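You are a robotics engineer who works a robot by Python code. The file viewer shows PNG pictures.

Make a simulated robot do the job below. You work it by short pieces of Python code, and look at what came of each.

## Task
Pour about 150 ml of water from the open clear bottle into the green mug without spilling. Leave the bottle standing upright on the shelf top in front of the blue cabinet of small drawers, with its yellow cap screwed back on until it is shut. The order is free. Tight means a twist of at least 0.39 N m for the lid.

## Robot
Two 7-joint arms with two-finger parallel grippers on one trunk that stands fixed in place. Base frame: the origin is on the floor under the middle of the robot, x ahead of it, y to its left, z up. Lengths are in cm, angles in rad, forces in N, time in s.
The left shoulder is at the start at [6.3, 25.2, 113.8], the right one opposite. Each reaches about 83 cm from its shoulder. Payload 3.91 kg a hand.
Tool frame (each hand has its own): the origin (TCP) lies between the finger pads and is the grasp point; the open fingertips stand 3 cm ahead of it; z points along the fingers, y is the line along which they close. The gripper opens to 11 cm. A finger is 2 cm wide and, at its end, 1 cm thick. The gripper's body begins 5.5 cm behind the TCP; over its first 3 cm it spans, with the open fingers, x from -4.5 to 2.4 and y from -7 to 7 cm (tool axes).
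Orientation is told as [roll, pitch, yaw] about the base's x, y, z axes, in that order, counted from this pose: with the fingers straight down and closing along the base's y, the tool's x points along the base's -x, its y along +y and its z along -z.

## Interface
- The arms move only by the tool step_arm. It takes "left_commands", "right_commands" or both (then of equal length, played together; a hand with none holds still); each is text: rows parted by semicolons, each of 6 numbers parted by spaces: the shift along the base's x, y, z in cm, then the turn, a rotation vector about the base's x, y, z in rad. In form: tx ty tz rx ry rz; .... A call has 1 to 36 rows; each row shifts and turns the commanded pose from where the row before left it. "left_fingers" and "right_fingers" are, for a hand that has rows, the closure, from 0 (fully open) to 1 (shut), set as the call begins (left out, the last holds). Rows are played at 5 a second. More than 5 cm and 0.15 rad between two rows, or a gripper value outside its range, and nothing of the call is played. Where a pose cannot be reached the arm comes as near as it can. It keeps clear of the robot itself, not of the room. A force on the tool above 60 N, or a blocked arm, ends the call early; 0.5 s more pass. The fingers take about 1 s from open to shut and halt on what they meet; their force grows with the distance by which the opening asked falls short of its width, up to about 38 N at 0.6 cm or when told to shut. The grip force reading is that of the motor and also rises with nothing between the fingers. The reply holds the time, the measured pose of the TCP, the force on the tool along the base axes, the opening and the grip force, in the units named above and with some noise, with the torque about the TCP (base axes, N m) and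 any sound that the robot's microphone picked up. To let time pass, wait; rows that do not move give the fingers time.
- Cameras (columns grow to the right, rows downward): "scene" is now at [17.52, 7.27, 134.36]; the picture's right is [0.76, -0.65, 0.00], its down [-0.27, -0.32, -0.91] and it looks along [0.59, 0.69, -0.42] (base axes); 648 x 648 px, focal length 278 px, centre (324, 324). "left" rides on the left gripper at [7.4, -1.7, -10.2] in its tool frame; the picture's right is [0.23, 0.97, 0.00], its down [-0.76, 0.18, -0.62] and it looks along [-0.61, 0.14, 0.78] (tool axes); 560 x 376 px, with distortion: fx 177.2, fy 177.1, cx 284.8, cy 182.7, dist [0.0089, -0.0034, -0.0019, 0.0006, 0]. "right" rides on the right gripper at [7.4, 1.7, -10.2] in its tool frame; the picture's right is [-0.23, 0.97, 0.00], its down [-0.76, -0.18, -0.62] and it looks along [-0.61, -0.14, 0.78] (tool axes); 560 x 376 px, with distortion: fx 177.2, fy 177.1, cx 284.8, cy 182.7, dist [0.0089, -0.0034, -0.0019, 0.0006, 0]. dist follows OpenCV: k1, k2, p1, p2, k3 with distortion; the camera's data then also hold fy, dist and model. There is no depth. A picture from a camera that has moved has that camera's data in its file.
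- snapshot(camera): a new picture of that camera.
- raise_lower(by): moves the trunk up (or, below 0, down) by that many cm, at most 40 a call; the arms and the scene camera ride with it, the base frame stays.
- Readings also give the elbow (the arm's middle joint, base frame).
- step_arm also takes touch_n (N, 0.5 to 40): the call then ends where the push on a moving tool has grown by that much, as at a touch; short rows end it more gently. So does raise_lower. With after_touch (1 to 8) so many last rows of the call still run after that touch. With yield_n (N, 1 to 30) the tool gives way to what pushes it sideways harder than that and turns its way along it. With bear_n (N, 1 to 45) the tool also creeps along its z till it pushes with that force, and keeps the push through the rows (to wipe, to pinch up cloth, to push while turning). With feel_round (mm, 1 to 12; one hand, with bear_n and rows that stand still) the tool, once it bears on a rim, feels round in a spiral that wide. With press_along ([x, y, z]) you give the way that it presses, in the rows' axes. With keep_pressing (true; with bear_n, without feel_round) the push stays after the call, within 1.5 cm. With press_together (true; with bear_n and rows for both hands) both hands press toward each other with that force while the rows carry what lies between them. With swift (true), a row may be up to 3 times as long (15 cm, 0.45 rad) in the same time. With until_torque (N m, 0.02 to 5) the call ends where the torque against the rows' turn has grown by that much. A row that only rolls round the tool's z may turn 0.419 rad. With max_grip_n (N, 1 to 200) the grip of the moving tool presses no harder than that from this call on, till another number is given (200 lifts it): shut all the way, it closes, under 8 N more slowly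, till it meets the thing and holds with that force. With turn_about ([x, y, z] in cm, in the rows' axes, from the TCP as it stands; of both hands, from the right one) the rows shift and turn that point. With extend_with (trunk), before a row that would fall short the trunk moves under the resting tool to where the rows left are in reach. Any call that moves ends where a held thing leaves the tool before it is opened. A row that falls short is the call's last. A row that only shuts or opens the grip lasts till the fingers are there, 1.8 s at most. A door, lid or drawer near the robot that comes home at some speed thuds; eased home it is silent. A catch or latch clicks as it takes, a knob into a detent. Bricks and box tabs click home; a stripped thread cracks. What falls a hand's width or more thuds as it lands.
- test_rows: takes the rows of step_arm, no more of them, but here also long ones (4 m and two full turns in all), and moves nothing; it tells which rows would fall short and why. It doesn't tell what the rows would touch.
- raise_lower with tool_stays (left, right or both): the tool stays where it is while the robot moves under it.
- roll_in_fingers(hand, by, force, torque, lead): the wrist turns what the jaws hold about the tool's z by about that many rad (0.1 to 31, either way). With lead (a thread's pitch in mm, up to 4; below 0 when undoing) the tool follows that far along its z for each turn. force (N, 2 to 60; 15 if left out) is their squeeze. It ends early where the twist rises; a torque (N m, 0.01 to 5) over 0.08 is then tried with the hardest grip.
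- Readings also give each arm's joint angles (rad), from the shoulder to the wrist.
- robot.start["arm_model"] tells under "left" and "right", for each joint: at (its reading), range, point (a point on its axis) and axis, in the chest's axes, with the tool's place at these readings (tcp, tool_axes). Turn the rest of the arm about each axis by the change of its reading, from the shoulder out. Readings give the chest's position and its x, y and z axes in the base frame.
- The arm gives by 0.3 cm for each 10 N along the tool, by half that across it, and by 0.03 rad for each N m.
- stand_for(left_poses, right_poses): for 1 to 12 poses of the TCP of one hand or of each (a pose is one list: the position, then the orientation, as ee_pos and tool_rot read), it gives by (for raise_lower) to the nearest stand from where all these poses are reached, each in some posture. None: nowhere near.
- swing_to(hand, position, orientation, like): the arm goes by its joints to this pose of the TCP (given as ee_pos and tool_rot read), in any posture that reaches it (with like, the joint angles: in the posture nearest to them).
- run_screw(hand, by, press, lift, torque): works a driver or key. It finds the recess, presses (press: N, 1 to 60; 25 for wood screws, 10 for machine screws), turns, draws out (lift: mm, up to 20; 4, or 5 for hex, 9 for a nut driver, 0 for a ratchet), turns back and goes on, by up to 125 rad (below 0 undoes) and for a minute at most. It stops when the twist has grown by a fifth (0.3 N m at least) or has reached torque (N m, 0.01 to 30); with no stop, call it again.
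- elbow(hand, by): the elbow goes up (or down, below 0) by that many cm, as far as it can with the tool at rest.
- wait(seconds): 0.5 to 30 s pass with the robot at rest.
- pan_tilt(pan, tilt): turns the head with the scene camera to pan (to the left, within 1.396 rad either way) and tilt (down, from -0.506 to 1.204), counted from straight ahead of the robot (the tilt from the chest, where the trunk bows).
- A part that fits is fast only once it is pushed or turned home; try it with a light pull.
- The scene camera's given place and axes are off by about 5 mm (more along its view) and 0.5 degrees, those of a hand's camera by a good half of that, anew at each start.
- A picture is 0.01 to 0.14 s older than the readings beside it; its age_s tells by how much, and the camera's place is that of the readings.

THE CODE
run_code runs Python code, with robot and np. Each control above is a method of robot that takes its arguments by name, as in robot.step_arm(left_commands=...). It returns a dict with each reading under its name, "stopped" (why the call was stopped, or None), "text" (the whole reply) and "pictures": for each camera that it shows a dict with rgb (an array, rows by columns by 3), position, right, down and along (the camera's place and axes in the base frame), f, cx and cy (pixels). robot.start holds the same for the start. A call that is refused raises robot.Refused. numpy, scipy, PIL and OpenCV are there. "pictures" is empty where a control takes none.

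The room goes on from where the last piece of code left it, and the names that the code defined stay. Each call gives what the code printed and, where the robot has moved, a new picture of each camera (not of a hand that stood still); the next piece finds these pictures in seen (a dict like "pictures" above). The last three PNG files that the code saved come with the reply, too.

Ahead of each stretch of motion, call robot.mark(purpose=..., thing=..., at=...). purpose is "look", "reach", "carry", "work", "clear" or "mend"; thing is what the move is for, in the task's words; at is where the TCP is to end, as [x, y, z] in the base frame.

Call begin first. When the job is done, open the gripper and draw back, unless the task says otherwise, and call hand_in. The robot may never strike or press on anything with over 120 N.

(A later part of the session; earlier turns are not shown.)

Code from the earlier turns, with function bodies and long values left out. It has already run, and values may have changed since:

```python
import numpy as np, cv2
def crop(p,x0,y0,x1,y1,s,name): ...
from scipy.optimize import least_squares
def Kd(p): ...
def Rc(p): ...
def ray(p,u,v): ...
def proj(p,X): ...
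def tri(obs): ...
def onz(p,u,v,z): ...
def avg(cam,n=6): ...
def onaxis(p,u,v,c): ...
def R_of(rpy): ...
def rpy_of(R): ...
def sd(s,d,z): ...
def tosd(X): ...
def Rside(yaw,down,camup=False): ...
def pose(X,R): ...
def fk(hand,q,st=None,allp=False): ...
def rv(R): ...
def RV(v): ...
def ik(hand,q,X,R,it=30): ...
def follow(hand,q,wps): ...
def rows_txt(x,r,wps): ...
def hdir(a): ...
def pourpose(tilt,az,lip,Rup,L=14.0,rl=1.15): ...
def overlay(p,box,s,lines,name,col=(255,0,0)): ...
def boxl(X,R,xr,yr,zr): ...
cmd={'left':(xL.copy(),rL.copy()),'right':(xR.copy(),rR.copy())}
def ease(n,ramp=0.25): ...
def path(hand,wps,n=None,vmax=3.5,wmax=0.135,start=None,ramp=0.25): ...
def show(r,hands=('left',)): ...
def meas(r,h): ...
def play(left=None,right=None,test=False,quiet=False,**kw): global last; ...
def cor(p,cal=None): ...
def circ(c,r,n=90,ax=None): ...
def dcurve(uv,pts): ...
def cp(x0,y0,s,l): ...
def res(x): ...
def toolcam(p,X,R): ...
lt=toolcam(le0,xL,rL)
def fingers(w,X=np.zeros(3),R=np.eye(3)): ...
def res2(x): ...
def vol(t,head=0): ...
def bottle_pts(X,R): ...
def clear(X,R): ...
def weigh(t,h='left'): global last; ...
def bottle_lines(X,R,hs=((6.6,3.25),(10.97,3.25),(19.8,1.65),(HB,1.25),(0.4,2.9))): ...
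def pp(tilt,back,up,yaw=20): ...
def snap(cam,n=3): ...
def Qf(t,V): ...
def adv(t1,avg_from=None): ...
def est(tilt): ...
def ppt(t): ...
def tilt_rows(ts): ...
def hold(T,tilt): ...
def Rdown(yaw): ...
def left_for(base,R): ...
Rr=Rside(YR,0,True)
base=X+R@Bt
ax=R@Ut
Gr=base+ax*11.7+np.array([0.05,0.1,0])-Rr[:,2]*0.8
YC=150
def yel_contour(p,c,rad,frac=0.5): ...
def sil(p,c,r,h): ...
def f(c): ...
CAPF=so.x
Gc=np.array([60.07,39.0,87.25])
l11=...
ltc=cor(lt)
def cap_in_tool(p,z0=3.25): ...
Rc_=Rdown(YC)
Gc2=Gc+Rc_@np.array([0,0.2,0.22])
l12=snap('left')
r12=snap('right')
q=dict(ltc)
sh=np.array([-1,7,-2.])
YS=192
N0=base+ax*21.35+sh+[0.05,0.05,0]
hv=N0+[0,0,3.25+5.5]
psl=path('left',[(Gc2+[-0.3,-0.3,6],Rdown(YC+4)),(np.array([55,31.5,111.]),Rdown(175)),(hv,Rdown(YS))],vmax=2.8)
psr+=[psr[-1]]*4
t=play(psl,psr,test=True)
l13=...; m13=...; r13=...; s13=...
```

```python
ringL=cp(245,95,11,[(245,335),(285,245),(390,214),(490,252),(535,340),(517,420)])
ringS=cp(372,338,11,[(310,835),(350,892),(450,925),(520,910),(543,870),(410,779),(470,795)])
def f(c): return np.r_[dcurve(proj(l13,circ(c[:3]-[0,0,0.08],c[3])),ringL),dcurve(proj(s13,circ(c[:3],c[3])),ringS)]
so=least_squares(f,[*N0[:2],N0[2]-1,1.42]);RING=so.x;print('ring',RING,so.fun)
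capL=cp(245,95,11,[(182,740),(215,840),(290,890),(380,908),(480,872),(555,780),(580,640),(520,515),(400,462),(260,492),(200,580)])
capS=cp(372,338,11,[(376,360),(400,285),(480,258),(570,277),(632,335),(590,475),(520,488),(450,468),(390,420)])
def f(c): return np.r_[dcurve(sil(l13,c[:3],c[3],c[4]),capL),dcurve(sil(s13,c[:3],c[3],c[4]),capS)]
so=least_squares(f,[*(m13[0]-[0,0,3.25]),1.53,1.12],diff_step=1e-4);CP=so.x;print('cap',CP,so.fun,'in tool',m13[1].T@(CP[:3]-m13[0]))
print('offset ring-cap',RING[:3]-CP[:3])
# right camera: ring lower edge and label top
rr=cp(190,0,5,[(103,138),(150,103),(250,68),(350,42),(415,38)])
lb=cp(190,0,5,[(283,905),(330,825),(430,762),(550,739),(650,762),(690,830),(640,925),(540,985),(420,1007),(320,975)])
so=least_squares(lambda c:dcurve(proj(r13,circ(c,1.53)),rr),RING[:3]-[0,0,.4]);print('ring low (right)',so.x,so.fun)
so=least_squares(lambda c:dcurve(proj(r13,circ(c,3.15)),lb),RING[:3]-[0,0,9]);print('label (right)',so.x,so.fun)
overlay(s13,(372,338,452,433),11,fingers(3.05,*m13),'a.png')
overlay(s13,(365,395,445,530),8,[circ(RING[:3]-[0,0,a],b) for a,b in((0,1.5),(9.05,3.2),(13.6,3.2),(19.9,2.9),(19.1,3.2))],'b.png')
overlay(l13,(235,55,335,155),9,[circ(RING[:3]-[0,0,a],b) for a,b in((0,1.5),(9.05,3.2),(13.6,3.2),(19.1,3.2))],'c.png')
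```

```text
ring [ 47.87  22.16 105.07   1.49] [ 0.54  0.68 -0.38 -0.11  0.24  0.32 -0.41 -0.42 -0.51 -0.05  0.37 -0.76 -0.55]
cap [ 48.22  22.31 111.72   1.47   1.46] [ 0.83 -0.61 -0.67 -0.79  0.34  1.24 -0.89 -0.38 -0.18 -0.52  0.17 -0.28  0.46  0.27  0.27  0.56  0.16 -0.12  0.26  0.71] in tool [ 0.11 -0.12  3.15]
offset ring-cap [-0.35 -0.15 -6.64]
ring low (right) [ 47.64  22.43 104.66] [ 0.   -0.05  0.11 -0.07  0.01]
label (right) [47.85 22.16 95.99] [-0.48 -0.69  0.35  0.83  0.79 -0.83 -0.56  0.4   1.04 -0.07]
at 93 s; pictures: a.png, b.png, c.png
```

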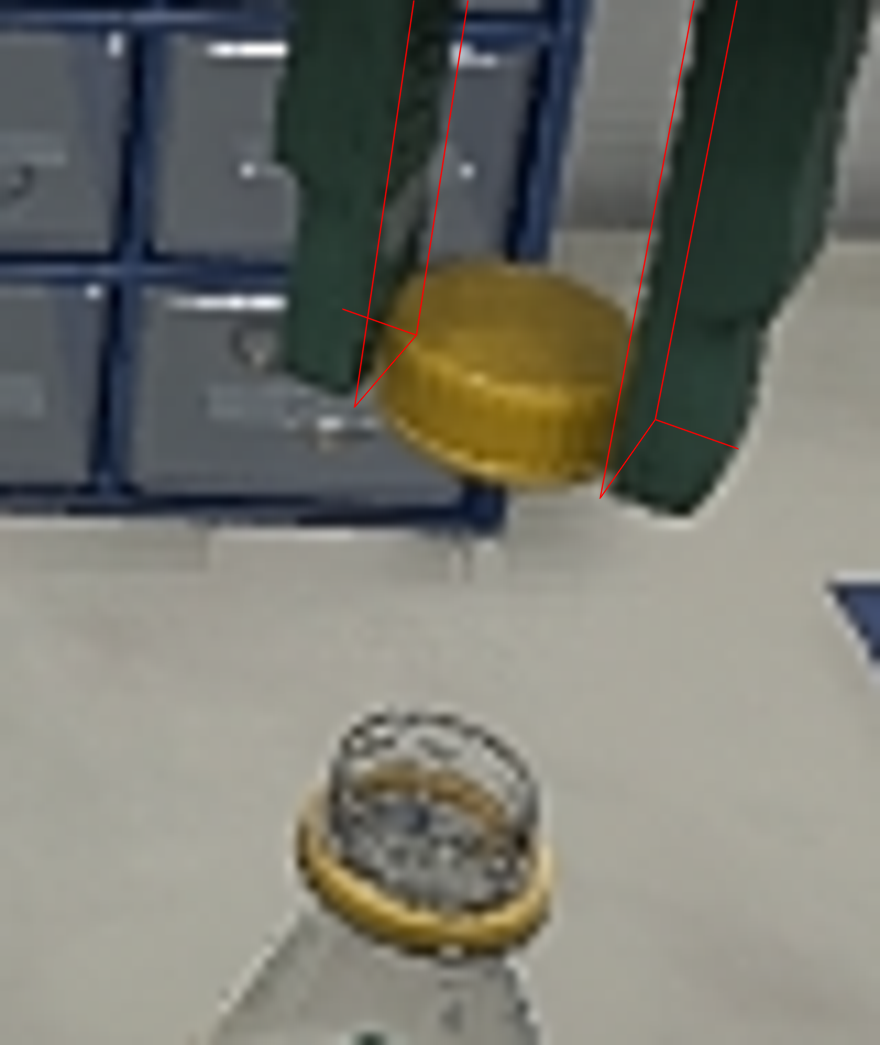

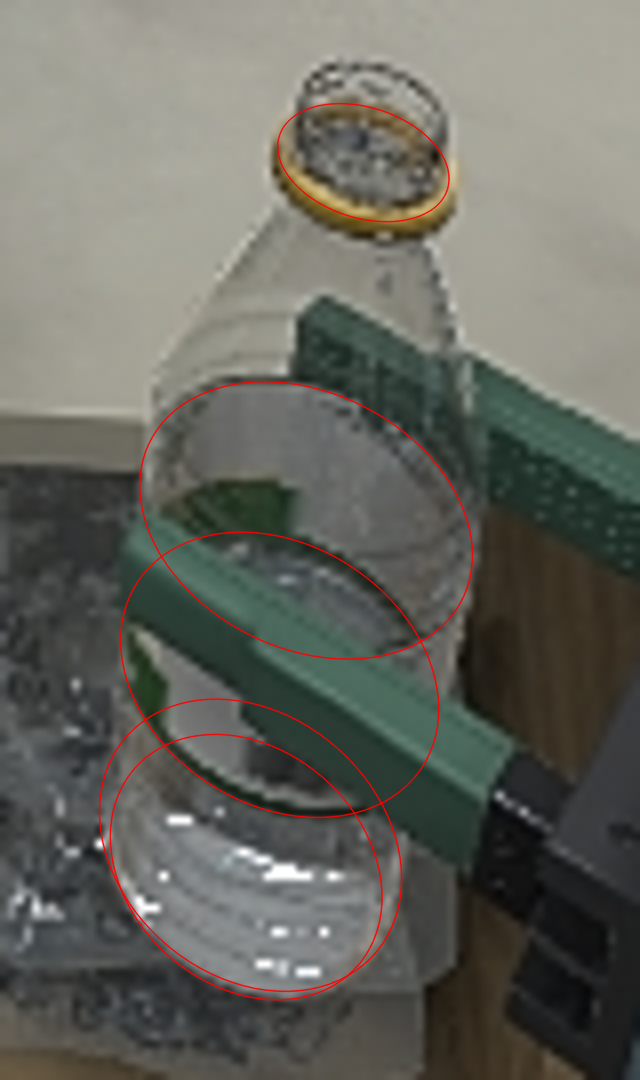

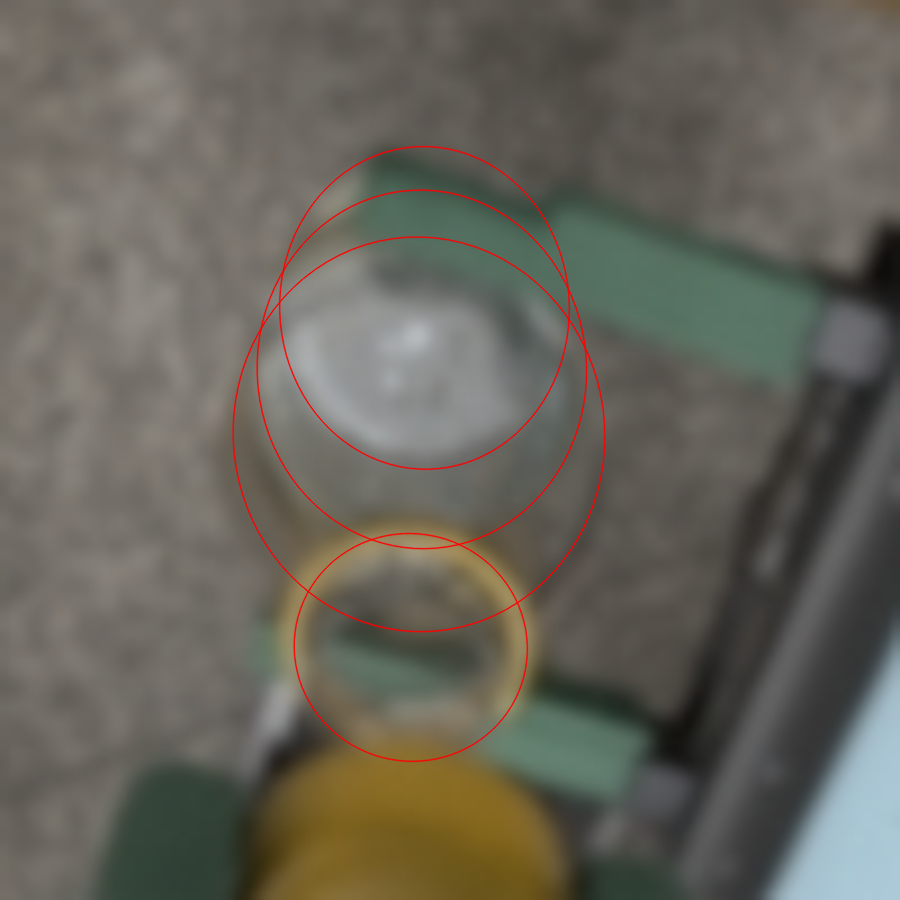

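```python
Xs=cmd['left'][0]+np.array([-0.31,-0.10,-4.9])
r=play(path('left',[(Xs,Rdown(YS))],vmax=1.0));show(r,['right'])
l14=snap('left',4);s14=snap('scene',4);m14=meas(r,'left')
cpos=m14[0]+m14[1]@(m13[1].T@(CP[:3]-m13[0]));print(cpos)
L=[circ(RING[:3],1.49),circ(cpos,1.47),circ(cpos+[0,0,1.4],1.47)]
overlay(s14,(387,380,437,430),18,L,'a.png');crop(s14,387,380,437,430,18,'b.png')
overlay(l14,(250,122,310,182),15,L,'c.png')
```

```text
t 94.9 stopped None
left [47.74, 21.99, 110.14] [0.001, -0.003, -2.93] F [-0.3, 0.9, 0.0] T [-0.01, 0.0, -0.02] w 3.05 18.3 q [-0.309, 2.461, 0.969, 1.808, -0.997, 1.415, 1.105] elb [26.71, 44.43, 132.27]
   left joints allow a turn about the tool's z of : [4.189, -1.92]
 err [0.05 0.05 0.06] [-0.09  0.16  0.12]
t 94.9 stopped None
right [48.0, 21.04, 96.46] [0.144, 1.565, -1.283] F [0.7, -0.3, -1.2] T [-0.01, -0.01, 0.0] w 6.09 24.0 q [1.456, 0.054, -1.251, 1.279, -0.74, 0.609, -1.447] elb [34.85, -24.25, 96.28]
   left joints allow a turn about the tool's z of : [4.189, -1.92]
[ 47.82  22.12 106.99]
at 95 s; pictures: scene, left, a.png, b.png, c.png
```

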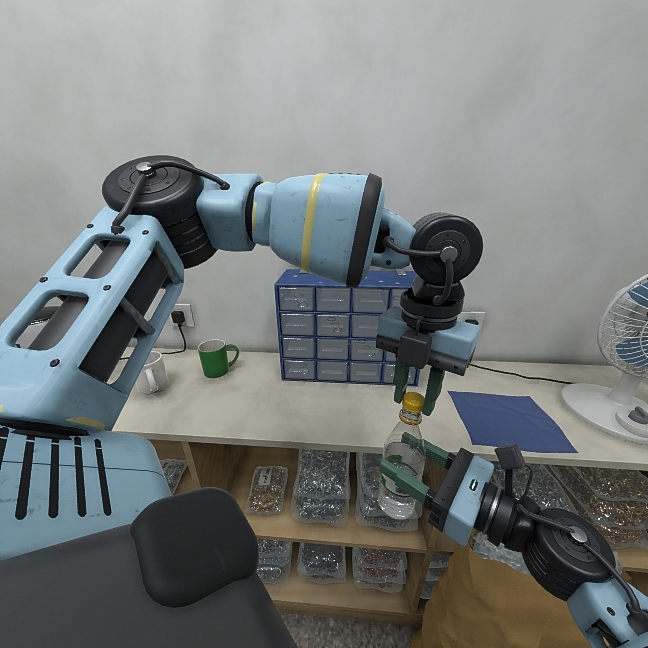

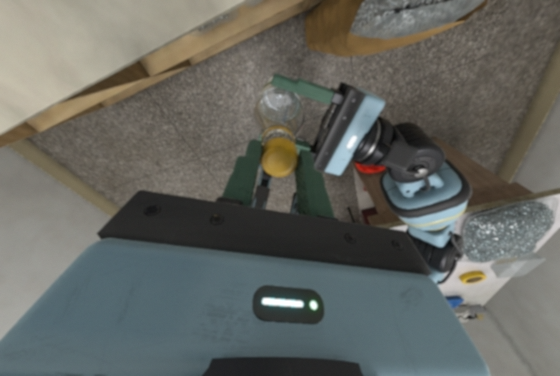

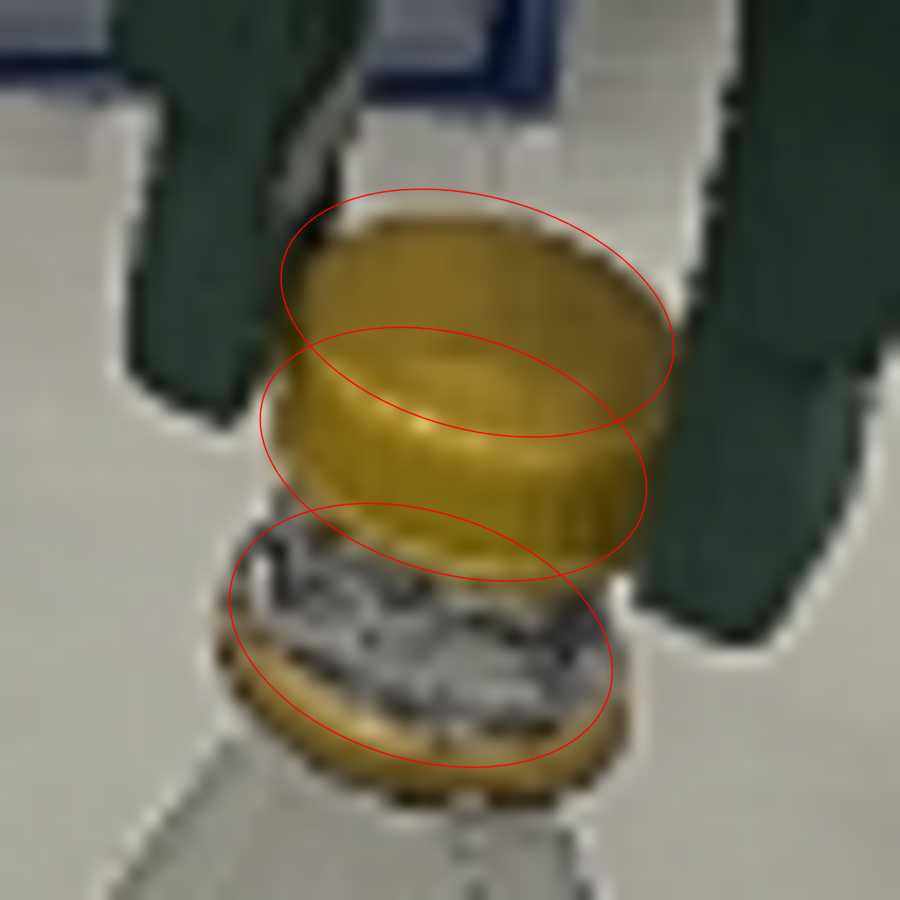

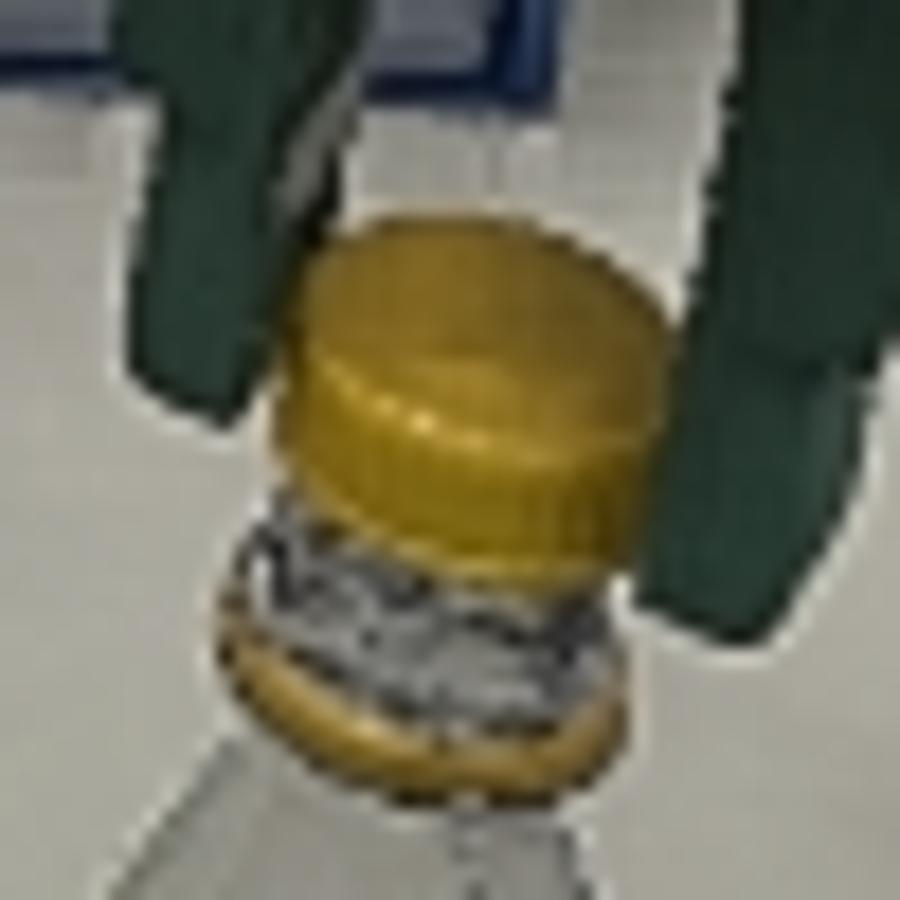

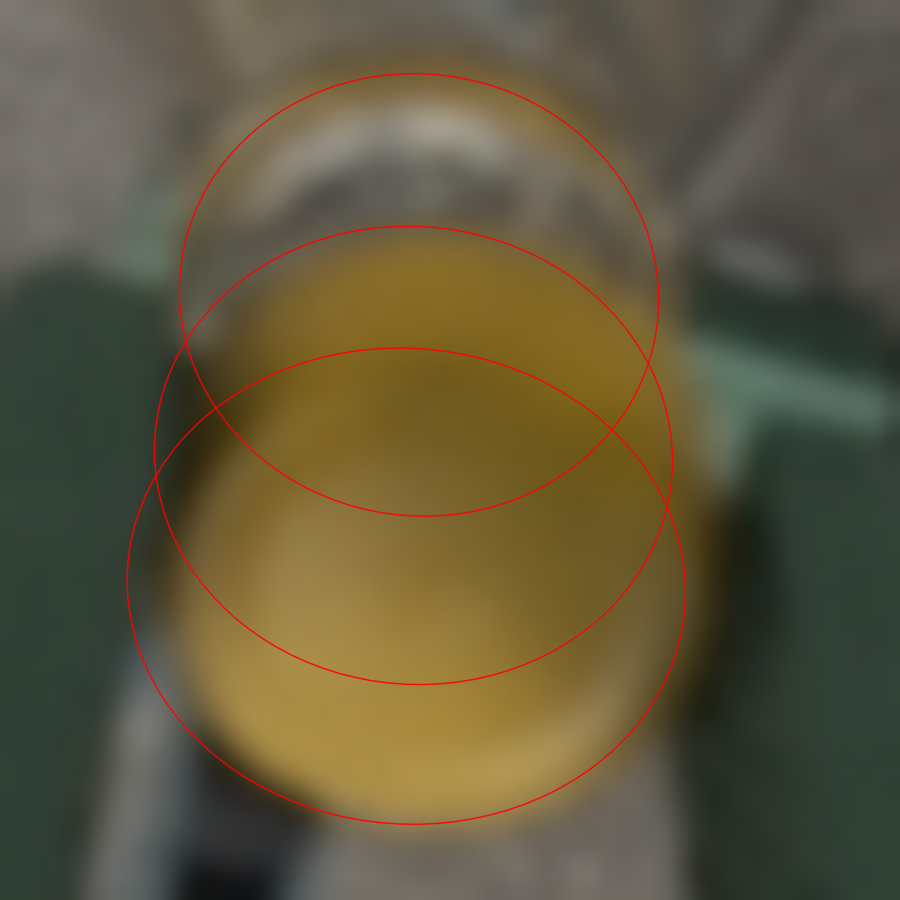

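```python
capS=cp(387,380,18,[(272,420),(300,275),(360,226),(440,212),(540,226),(620,275),(680,345),(615,572),(540,598),(460,592),(380,562),(310,505)])
capL=cp(250,122,15,[(165,600),(195,720),(280,800),(420,835),(560,803),(670,715),(712,520),(670,360),(560,262),(420,228),(290,270),(205,370)])
rS=cp(387,380,18,[(213,640),(240,710),(310,772),(400,803),(500,810),(580,785),(628,720)])
rL=cp(250,122,15,[(172,230),(225,125),(310,72),(420,50),(540,78),(630,150),(680,260)])
def f(c):
    return np.r_[dcurve(sil(l14,c[:3],c[3],c[4]),capL),dcurve(sil(s14,c[:3],c[3],c[4]),capS),dcurve(sil(l14,c[5:8],c[8],0.4),rL),dcurve(sil(s14,c[5:8],c[8],0.4),rS)]
so=least_squares(f,[*cpos,1.5,1.3,*(RING[:3]-[0,0,.4]),1.55],diff_step=1e-4);print(so.x,np.std(so.fun));off=so.x[5:8]-so.x[:3];print(off)
```

```text
[ 47.79  21.95 106.96   1.5    1.39  47.79  22.11 104.83   1.63] 0.28069642746869405
[-0.    0.15 -2.13]
at 95 s; pictures: none, as the robot has not moved
```

```python
X0=cmd['left'][0].copy();Rs=Rdown(YS)
ps=[(X0+[0.01,0.1,-0.1],Rs),(X0+[0.02,0.17,-0.2],Rs)]+[(X0+[0.02,0.17,-z],Rs) for z in np.arange(0.33,1.9,0.13)]
r=play(ps,touch_n=3);show(r,['right'])
l15=snap('left',3);s15=snap('scene',3);r15=snap('right',3)
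crop(s15,387,385,437,435,16,'a.png');crop(l15,250,122,310,182,12,'b.png');crop(r15,195,0,295,60,9,'c.png')
```

```text
t 98.4 stopped stopped in row 15 (left hand): the force on the tool changed by as much as was asked; the commanded pose now lies on the row's line, as far along as the tool got
left [47.86, 22.1, 108.52] [0.001, -0.003, -2.93] F [-0.5, -0.1, -0.3] T [0.0, 0.03, -0.01] w 3.05 17.9 q [-0.337, 2.449, 0.965, 1.827, -1.026, 1.393, 1.115] elb [26.84, 44.65, 131.65]
   left joints allow a turn about the tool's z of : [4.189, -1.92]
   stopped in row 15 (left hand) : the force on the tool changed by as much as was asked; the commanded pose now lies on the row's line, as far along as the tool got
 err [ 0.15 -0.01  0.33] [-0.09  0.16  0.12]
t 98.4 stopped stopped in row 15 (left hand): the force on the tool changed by as much as was asked; the commanded pose now lies on the row's line, as far along as the tool got
right [48.04, 21.1, 96.37] [0.28, 1.565, -1.147] F [0.5, 0.6, -0.5] T [-0.05, 0.01, 0.0] w 6.09 24.0 q [1.452, 0.052, -1.25, 1.276, -0.74, 0.613, -1.45] elb [34.63, -24.13, 96.53]
   left joints allow a turn about the tool's z of : [4.189, -1.92]
   stopped in row 15 (left hand) : the force on the tool changed by as much as was asked; the commanded pose now lies on the row's line, as far along as the tool got
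at 98 s; pictures: scene, right, left, a.png, b.png, c.png
```

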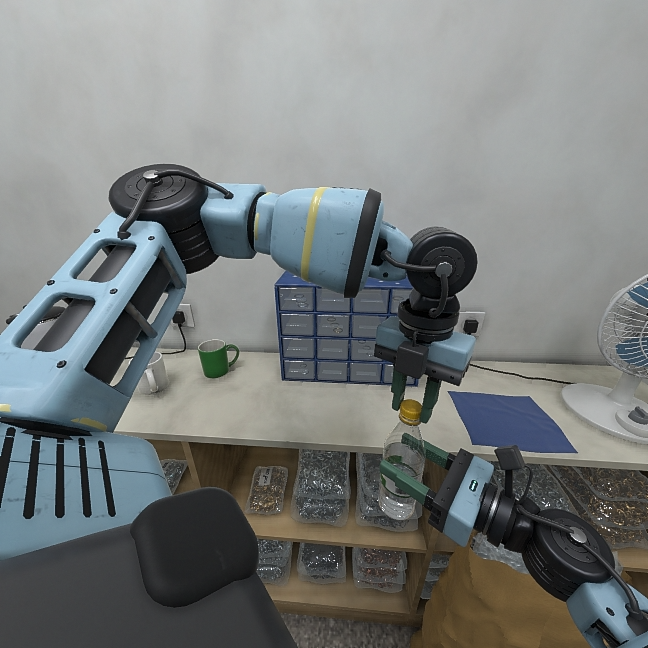

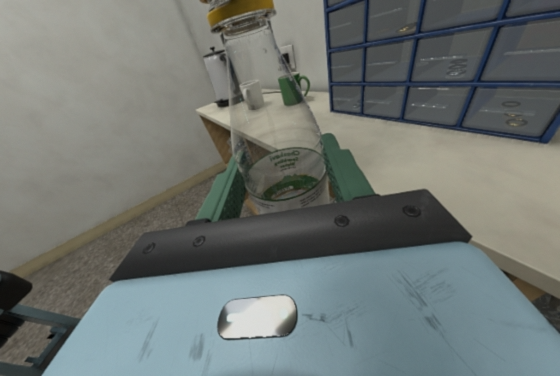

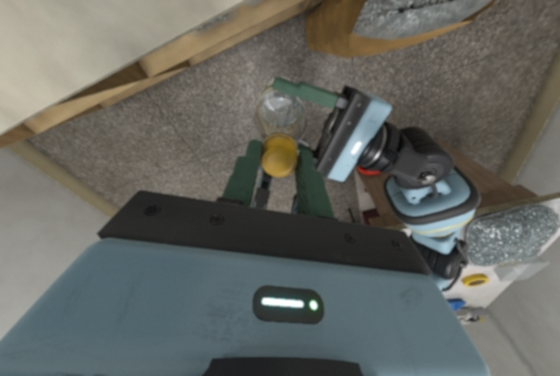

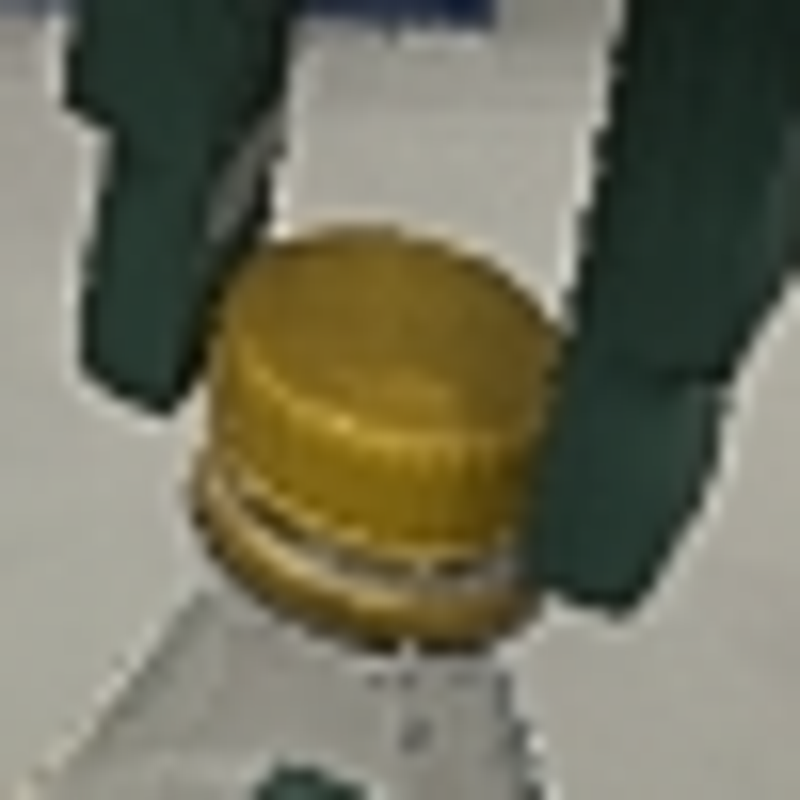

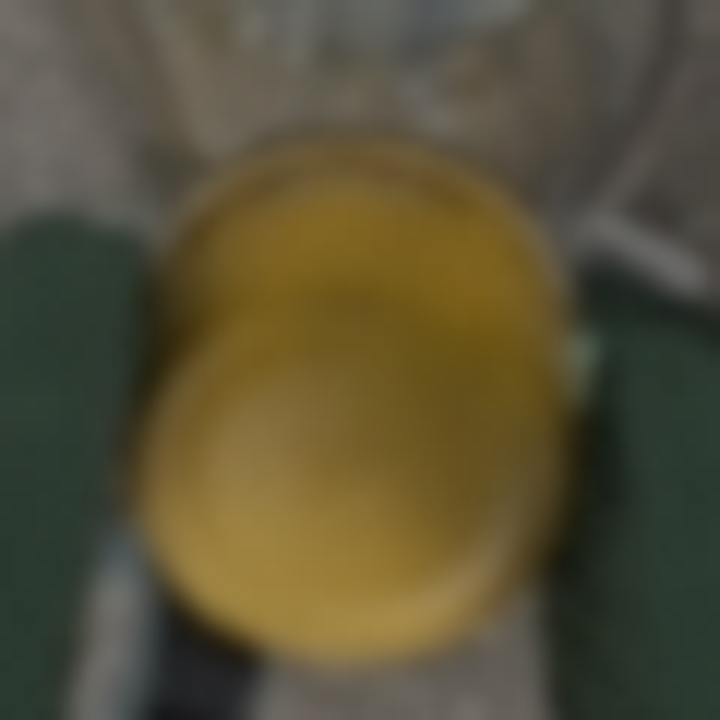

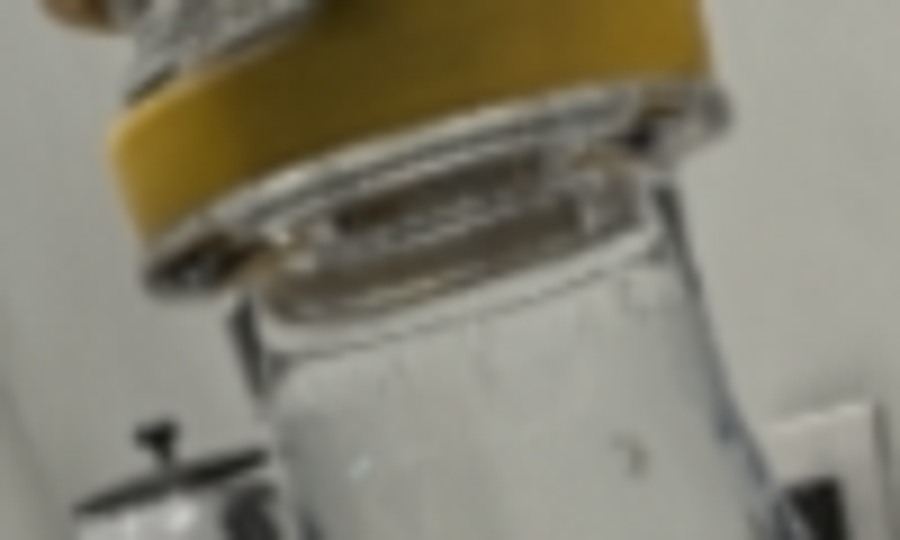

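```python
def spin(angles):
    X,R=cmd['left'];return [(X,RV([0,0,-a])@R) for a in np.cumsum(angles)]
cmd['left']=(cmd['left'][0],Rs)
ps=spin([0.08,0.16,0.24]+[0.28]*11+[0.2,0.1])
t=play(ps,test=True);print(t)
if 'every row' in t:
    robot.mark(purpose='work',thing='screw the yellow cap on',at=list(map(float,cmd['left'][0]-[0,0,0.3])))
    r=play(ps,bear_n=4,until_torque=0.3);show(r,['right'])
    l16=snap('left',3);s16=snap('scene',3);r16=snap('right',3)
    crop(s16,387,385,437,435,16,'a.png');crop(l16,250,122,310,182,12,'b.png');crop(r16,195,0,295,60,9,'c.png')
```

```text
every row is in reach
t 102.1 stopped None
left [47.84, 22.2, 108.32] [0.002, -0.006, -0.513] F [2.9, 0.5, 2.5] T [-0.01, -0.07, 0.01] w 3.05 17.9 q [-0.564, 2.363, 1.271, 1.84, -1.185, 1.559, -2.653] elb [28.71, 46.62, 126.3]
   left joints allow a turn about the tool's z of : [0.349, -5.76]
 err [-0.02  0.1  -0.2 ] [-0.07 -0.36 -0.23]
t 102.1 stopped None
right [48.0, 21.13, 96.44] [0.791, 1.56, -0.637] F [-1.1, -0.4, 0.5] T [-0.06, -0.17, 0.0] w 6.09 24.5 q [1.452, 0.054, -1.251, 1.278, -0.744, 0.611, -1.454] elb [34.63, -24.13, 96.53]
   left joints allow a turn about the tool's z of : [0.349, -5.76]
at 102 s; pictures: scene, right, left, a.png, b.png, c.png
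```

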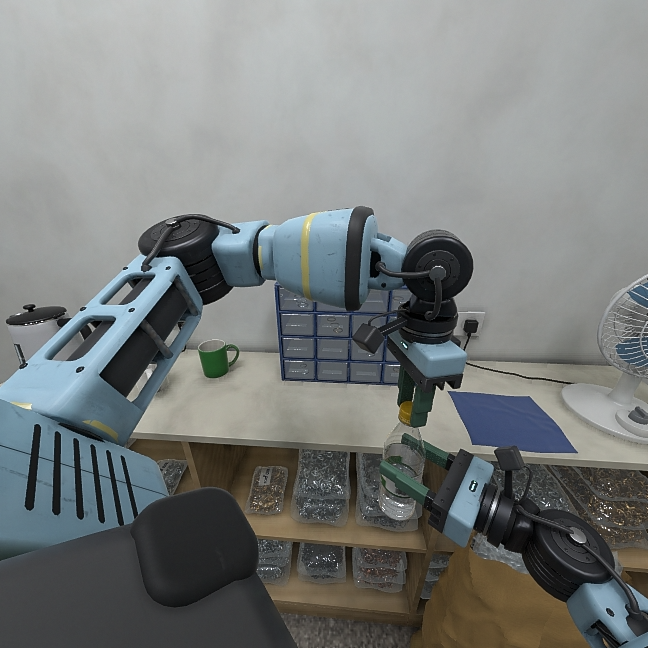

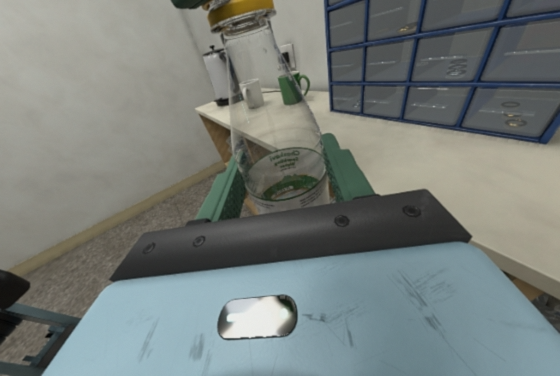

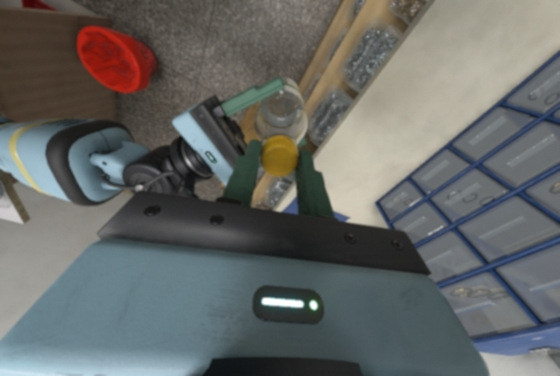

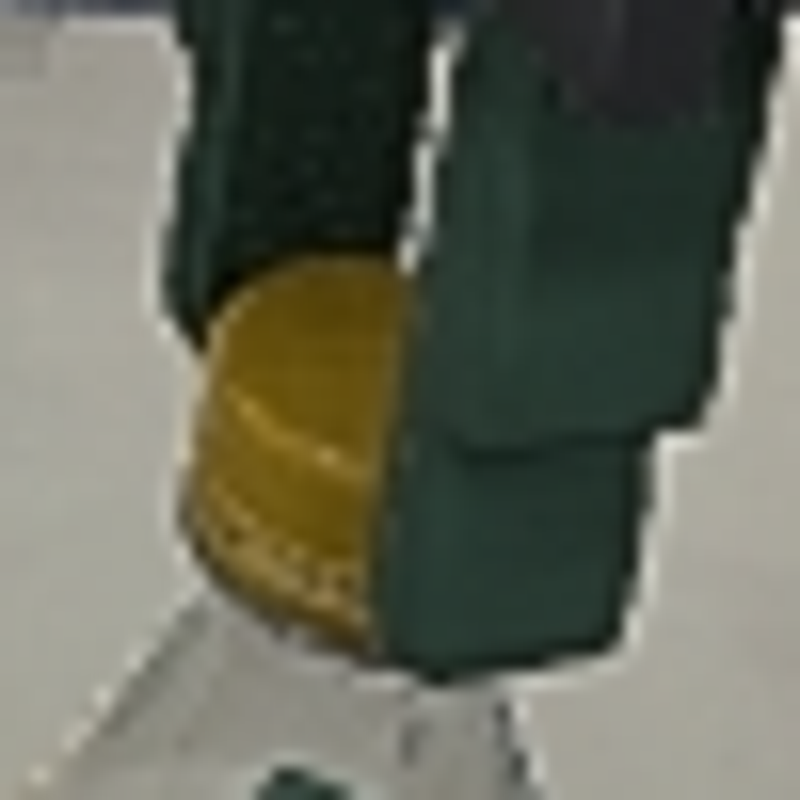

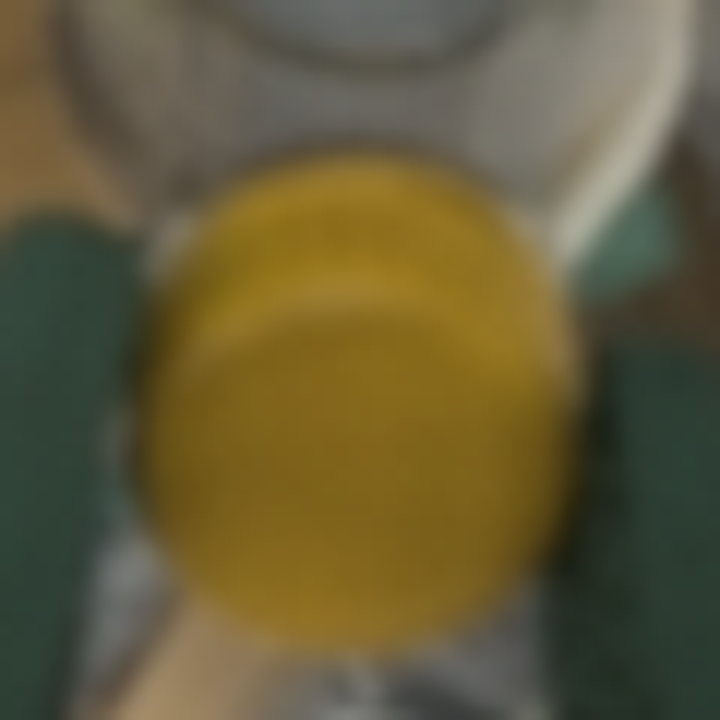

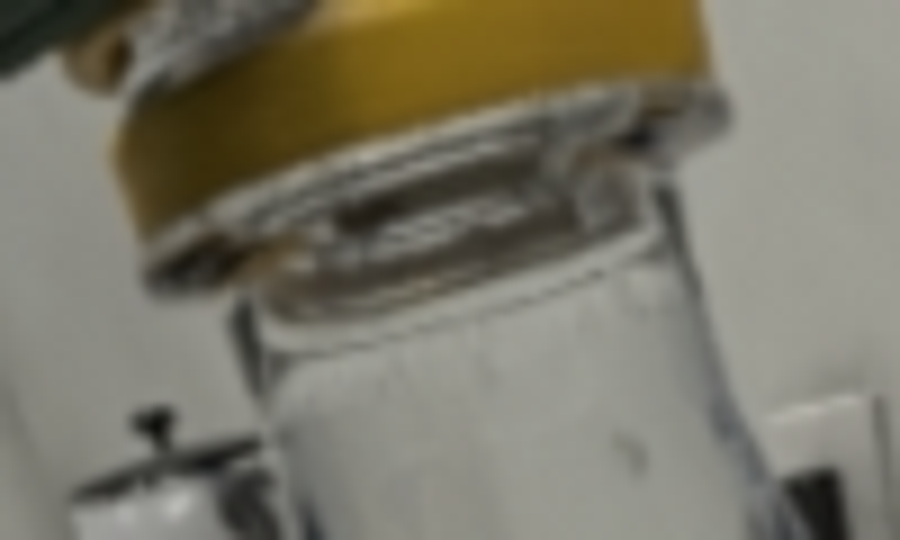

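```python
cmd['left']=(np.array([47.86,22.1,108.32]),cmd['left'][1])
r=play([cmd['left']],left_fingers=0.6,quiet=True);show(r)
if r['left_grip_width']>3.9:
    ps=spin(-np.array([0.15,0.3]+[0.4]*7+[0.25,0.1]))
    ps=[(X+np.array([0.03,0,0.05])*(i+1)/len(ps),R) for i,(X,R) in enumerate(ps)]
    r=play(ps)
    l17=snap('left',2);print('cap in tool',cap_in_tool(l17,3.3))
    s17=snap('scene',2);r17=snap('right',2)
    q=dict(ltc);q['rgb']=l17['rgb']
    overlay(q,(230,110,330,200),9,[circ([-0.03,0.08,3.15],1.52),circ([-0.03,0.08,1.85],1.52)],'b.png')
    crop(s17,387,385,437,435,16,'a.png');crop(r17,195,0,295,60,9,'c.png')
```

```text
t 102.6 stopped None
left [47.68, 22.16, 108.08] [0.001, -0.005, -0.506] F [-0.6, 0.6, 0.4] T [0.01, -0.01, -0.02] w 4.37 0.0 q [-0.565, 2.363, 1.267, 1.841, -1.187, 1.555, -2.646] elb [28.71, 46.62, 126.3]
   left_mean force : [0.62, 0.27, 1.37]
   right_mean force : [-0.53, -0.07, 0.05]
   left joints allow a turn about the tool's z of : [0.349, -5.76]
t 105.2 stopped None
left [47.84, 22.09, 108.17] [0.001, -0.003, 3.098] F [-0.6, -0.4, -0.6] T [-0.01, -0.01, 0.02] w 4.37 0.1 q [-0.358, 2.44, 0.981, 1.833, -1.044, 1.398, 0.867] elb [26.86, 44.7, 131.3]
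   left joints allow a turn about the tool's z of : [4.014, -2.269]
 err [-0.05 -0.01 -0.2 ] [-0.05  0.17  0.4 ]
cap in tool (array([-0.04,  0.12,  1.61]), np.float64(1.1368052756047144))
at 105 s; pictures: scene, right, left, b.png, a.png, c.png
```

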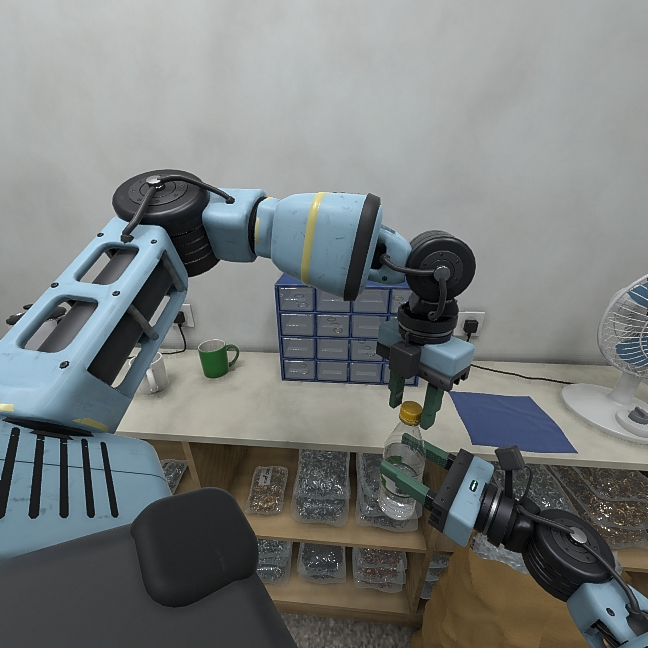

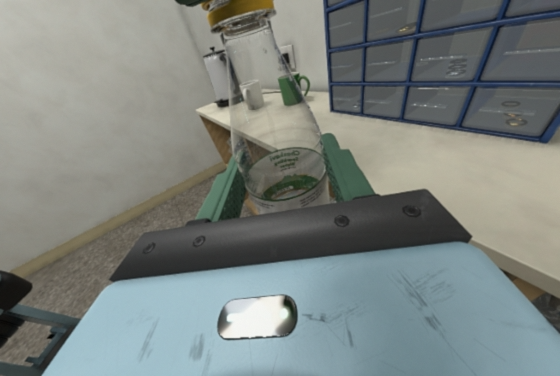

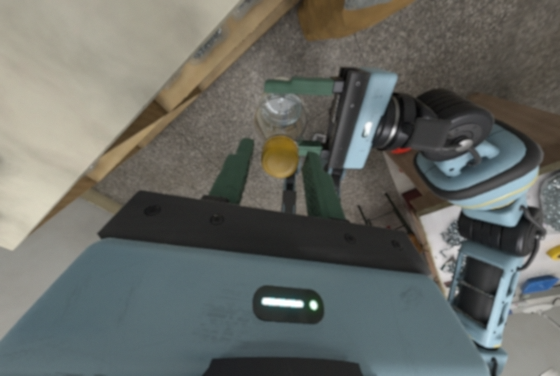

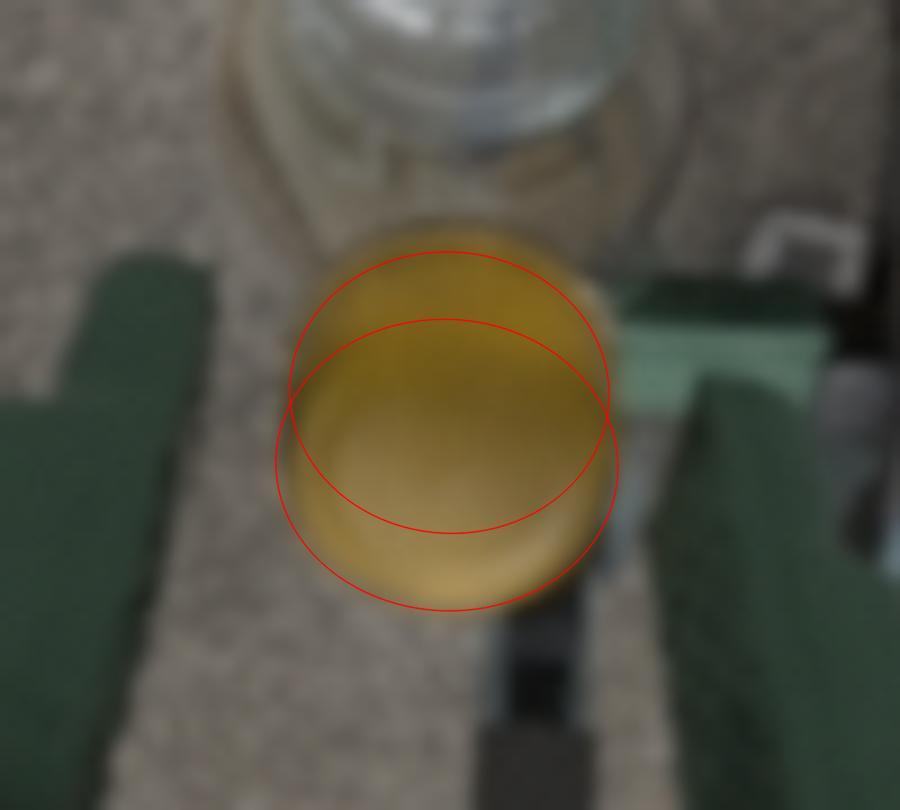

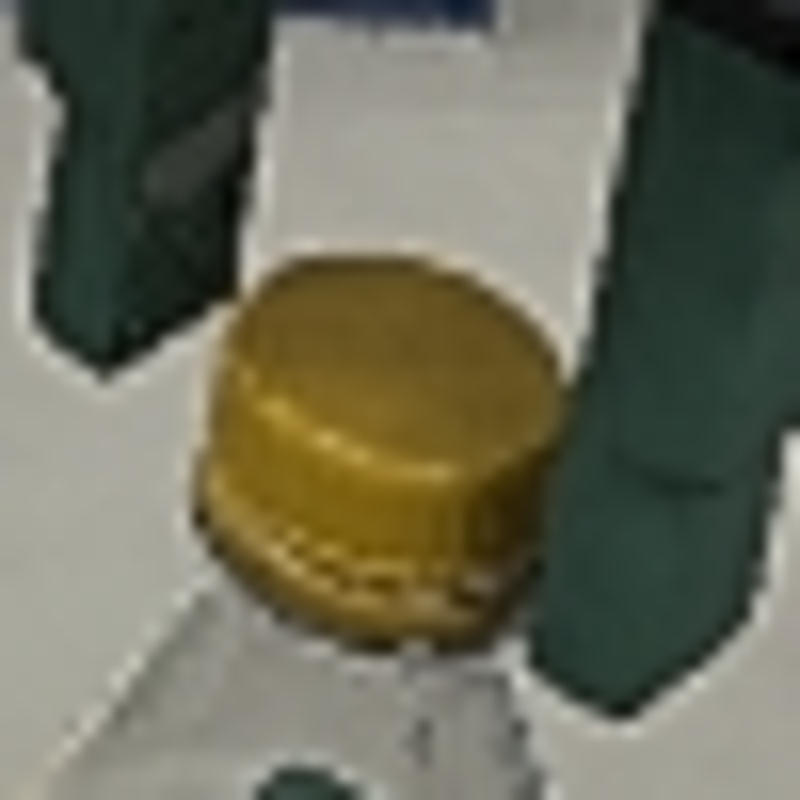

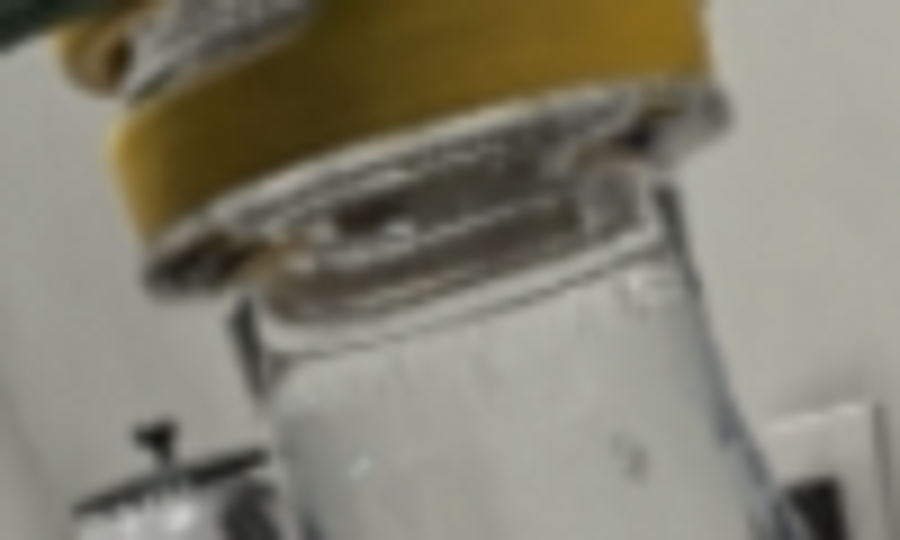

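```python
X,R=cmd['left']
r=play([(X+[0,0,0.08],R)]*5,left_fingers=1.0,max_grip_n=32);show(r,['right'])
ps=spin([0.07]+[0.13]*28)
if 2.8<r['left_grip_width']<3.25:
    r=play(ps,bear_n=3,until_torque=0.55);show(r,['right'])
    s18=snap('scene',3);r18=snap('right',3)
    crop(s18,387,385,437,435,16,'a.png');crop(r18,195,0,295,60,9,'c.png')
```

```text
t 107.0 stopped None
left [47.78, 22.03, 108.25] [-0.004, -0.002, 3.094] F [-0.6, -0.6, -0.6] T [-0.02, 0.03, -0.01] w 3.05 29.7 q [-0.353, 2.443, 0.979, 1.836, -1.045, 1.396, 0.871] elb [27.06, 44.87, 130.95]
   left_mean force : [-0.39, -0.1, 0.22]
   right_mean force : [0.2, -0.1, 0.14]
   left joints allow a turn about the tool's z of : [4.014, -2.269]
 err [-0.11 -0.07 -0.2 ] [0.23 0.1  0.17]
t 107.0 stopped None
right [48.06, 21.05, 96.36] [0.034, 1.565, -1.392] F [-0.1, 0.7, -0.4] T [-0.02, 0.01, -0.03] w 6.09 23.9 q [1.45, 0.052, -1.25, 1.276, -0.74, 0.613, -1.45] elb [34.63, -24.13, 96.53]
   left_mean force : [-0.39, -0.1, 0.22]
   right_mean force : [0.2, -0.1, 0.14]
   left joints allow a turn about the tool's z of : [4.014, -2.269]
t 109.0 stopped stopped in row 7 (left hand): the torque grew by the amount asked; the commanded pose is now the measured one
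left [47.98, 22.23, 108.06] [0.0, 0.0, 2.373] F [-1.4, -0.4, 0.3] T [-0.02, 0.06, -0.35] w 3.05 29.1 q [-0.4, 2.417, 1.044, 1.838, -1.082, 1.433, 0.168] elb [27.7, 45.69, 129.76]
   left joints allow a turn about the tool's z of : [3.316, -2.967]
   stopped in row 7 (left hand) : the torque grew by the amount asked; the commanded pose is now the measured one
 err [ 0.09  0.13 -0.39] [  0.     0.   171.44]
t 109.0 stopped stopped in row 7 (left hand): the torque grew by the amount asked; the commanded pose is now the measured one
right [48.0, 21.06, 96.13] [0.453, 1.566, -0.985] F [1.2, -0.8, 0.5] T [0.02, 0.05, 0.34] w 6.09 24.1 q [1.449, 0.054, -1.25, 1.279, -0.744, 0.604, -1.452] elb [34.51, -24.02, 96.33]
   left joints allow a turn about the tool's z of : [3.316, -2.967]
   stopped in row 7 (left hand) : the torque grew by the amount asked; the commanded pose is now the measured one
at 109 s; pictures: scene, right, left, a.png, c.png
```

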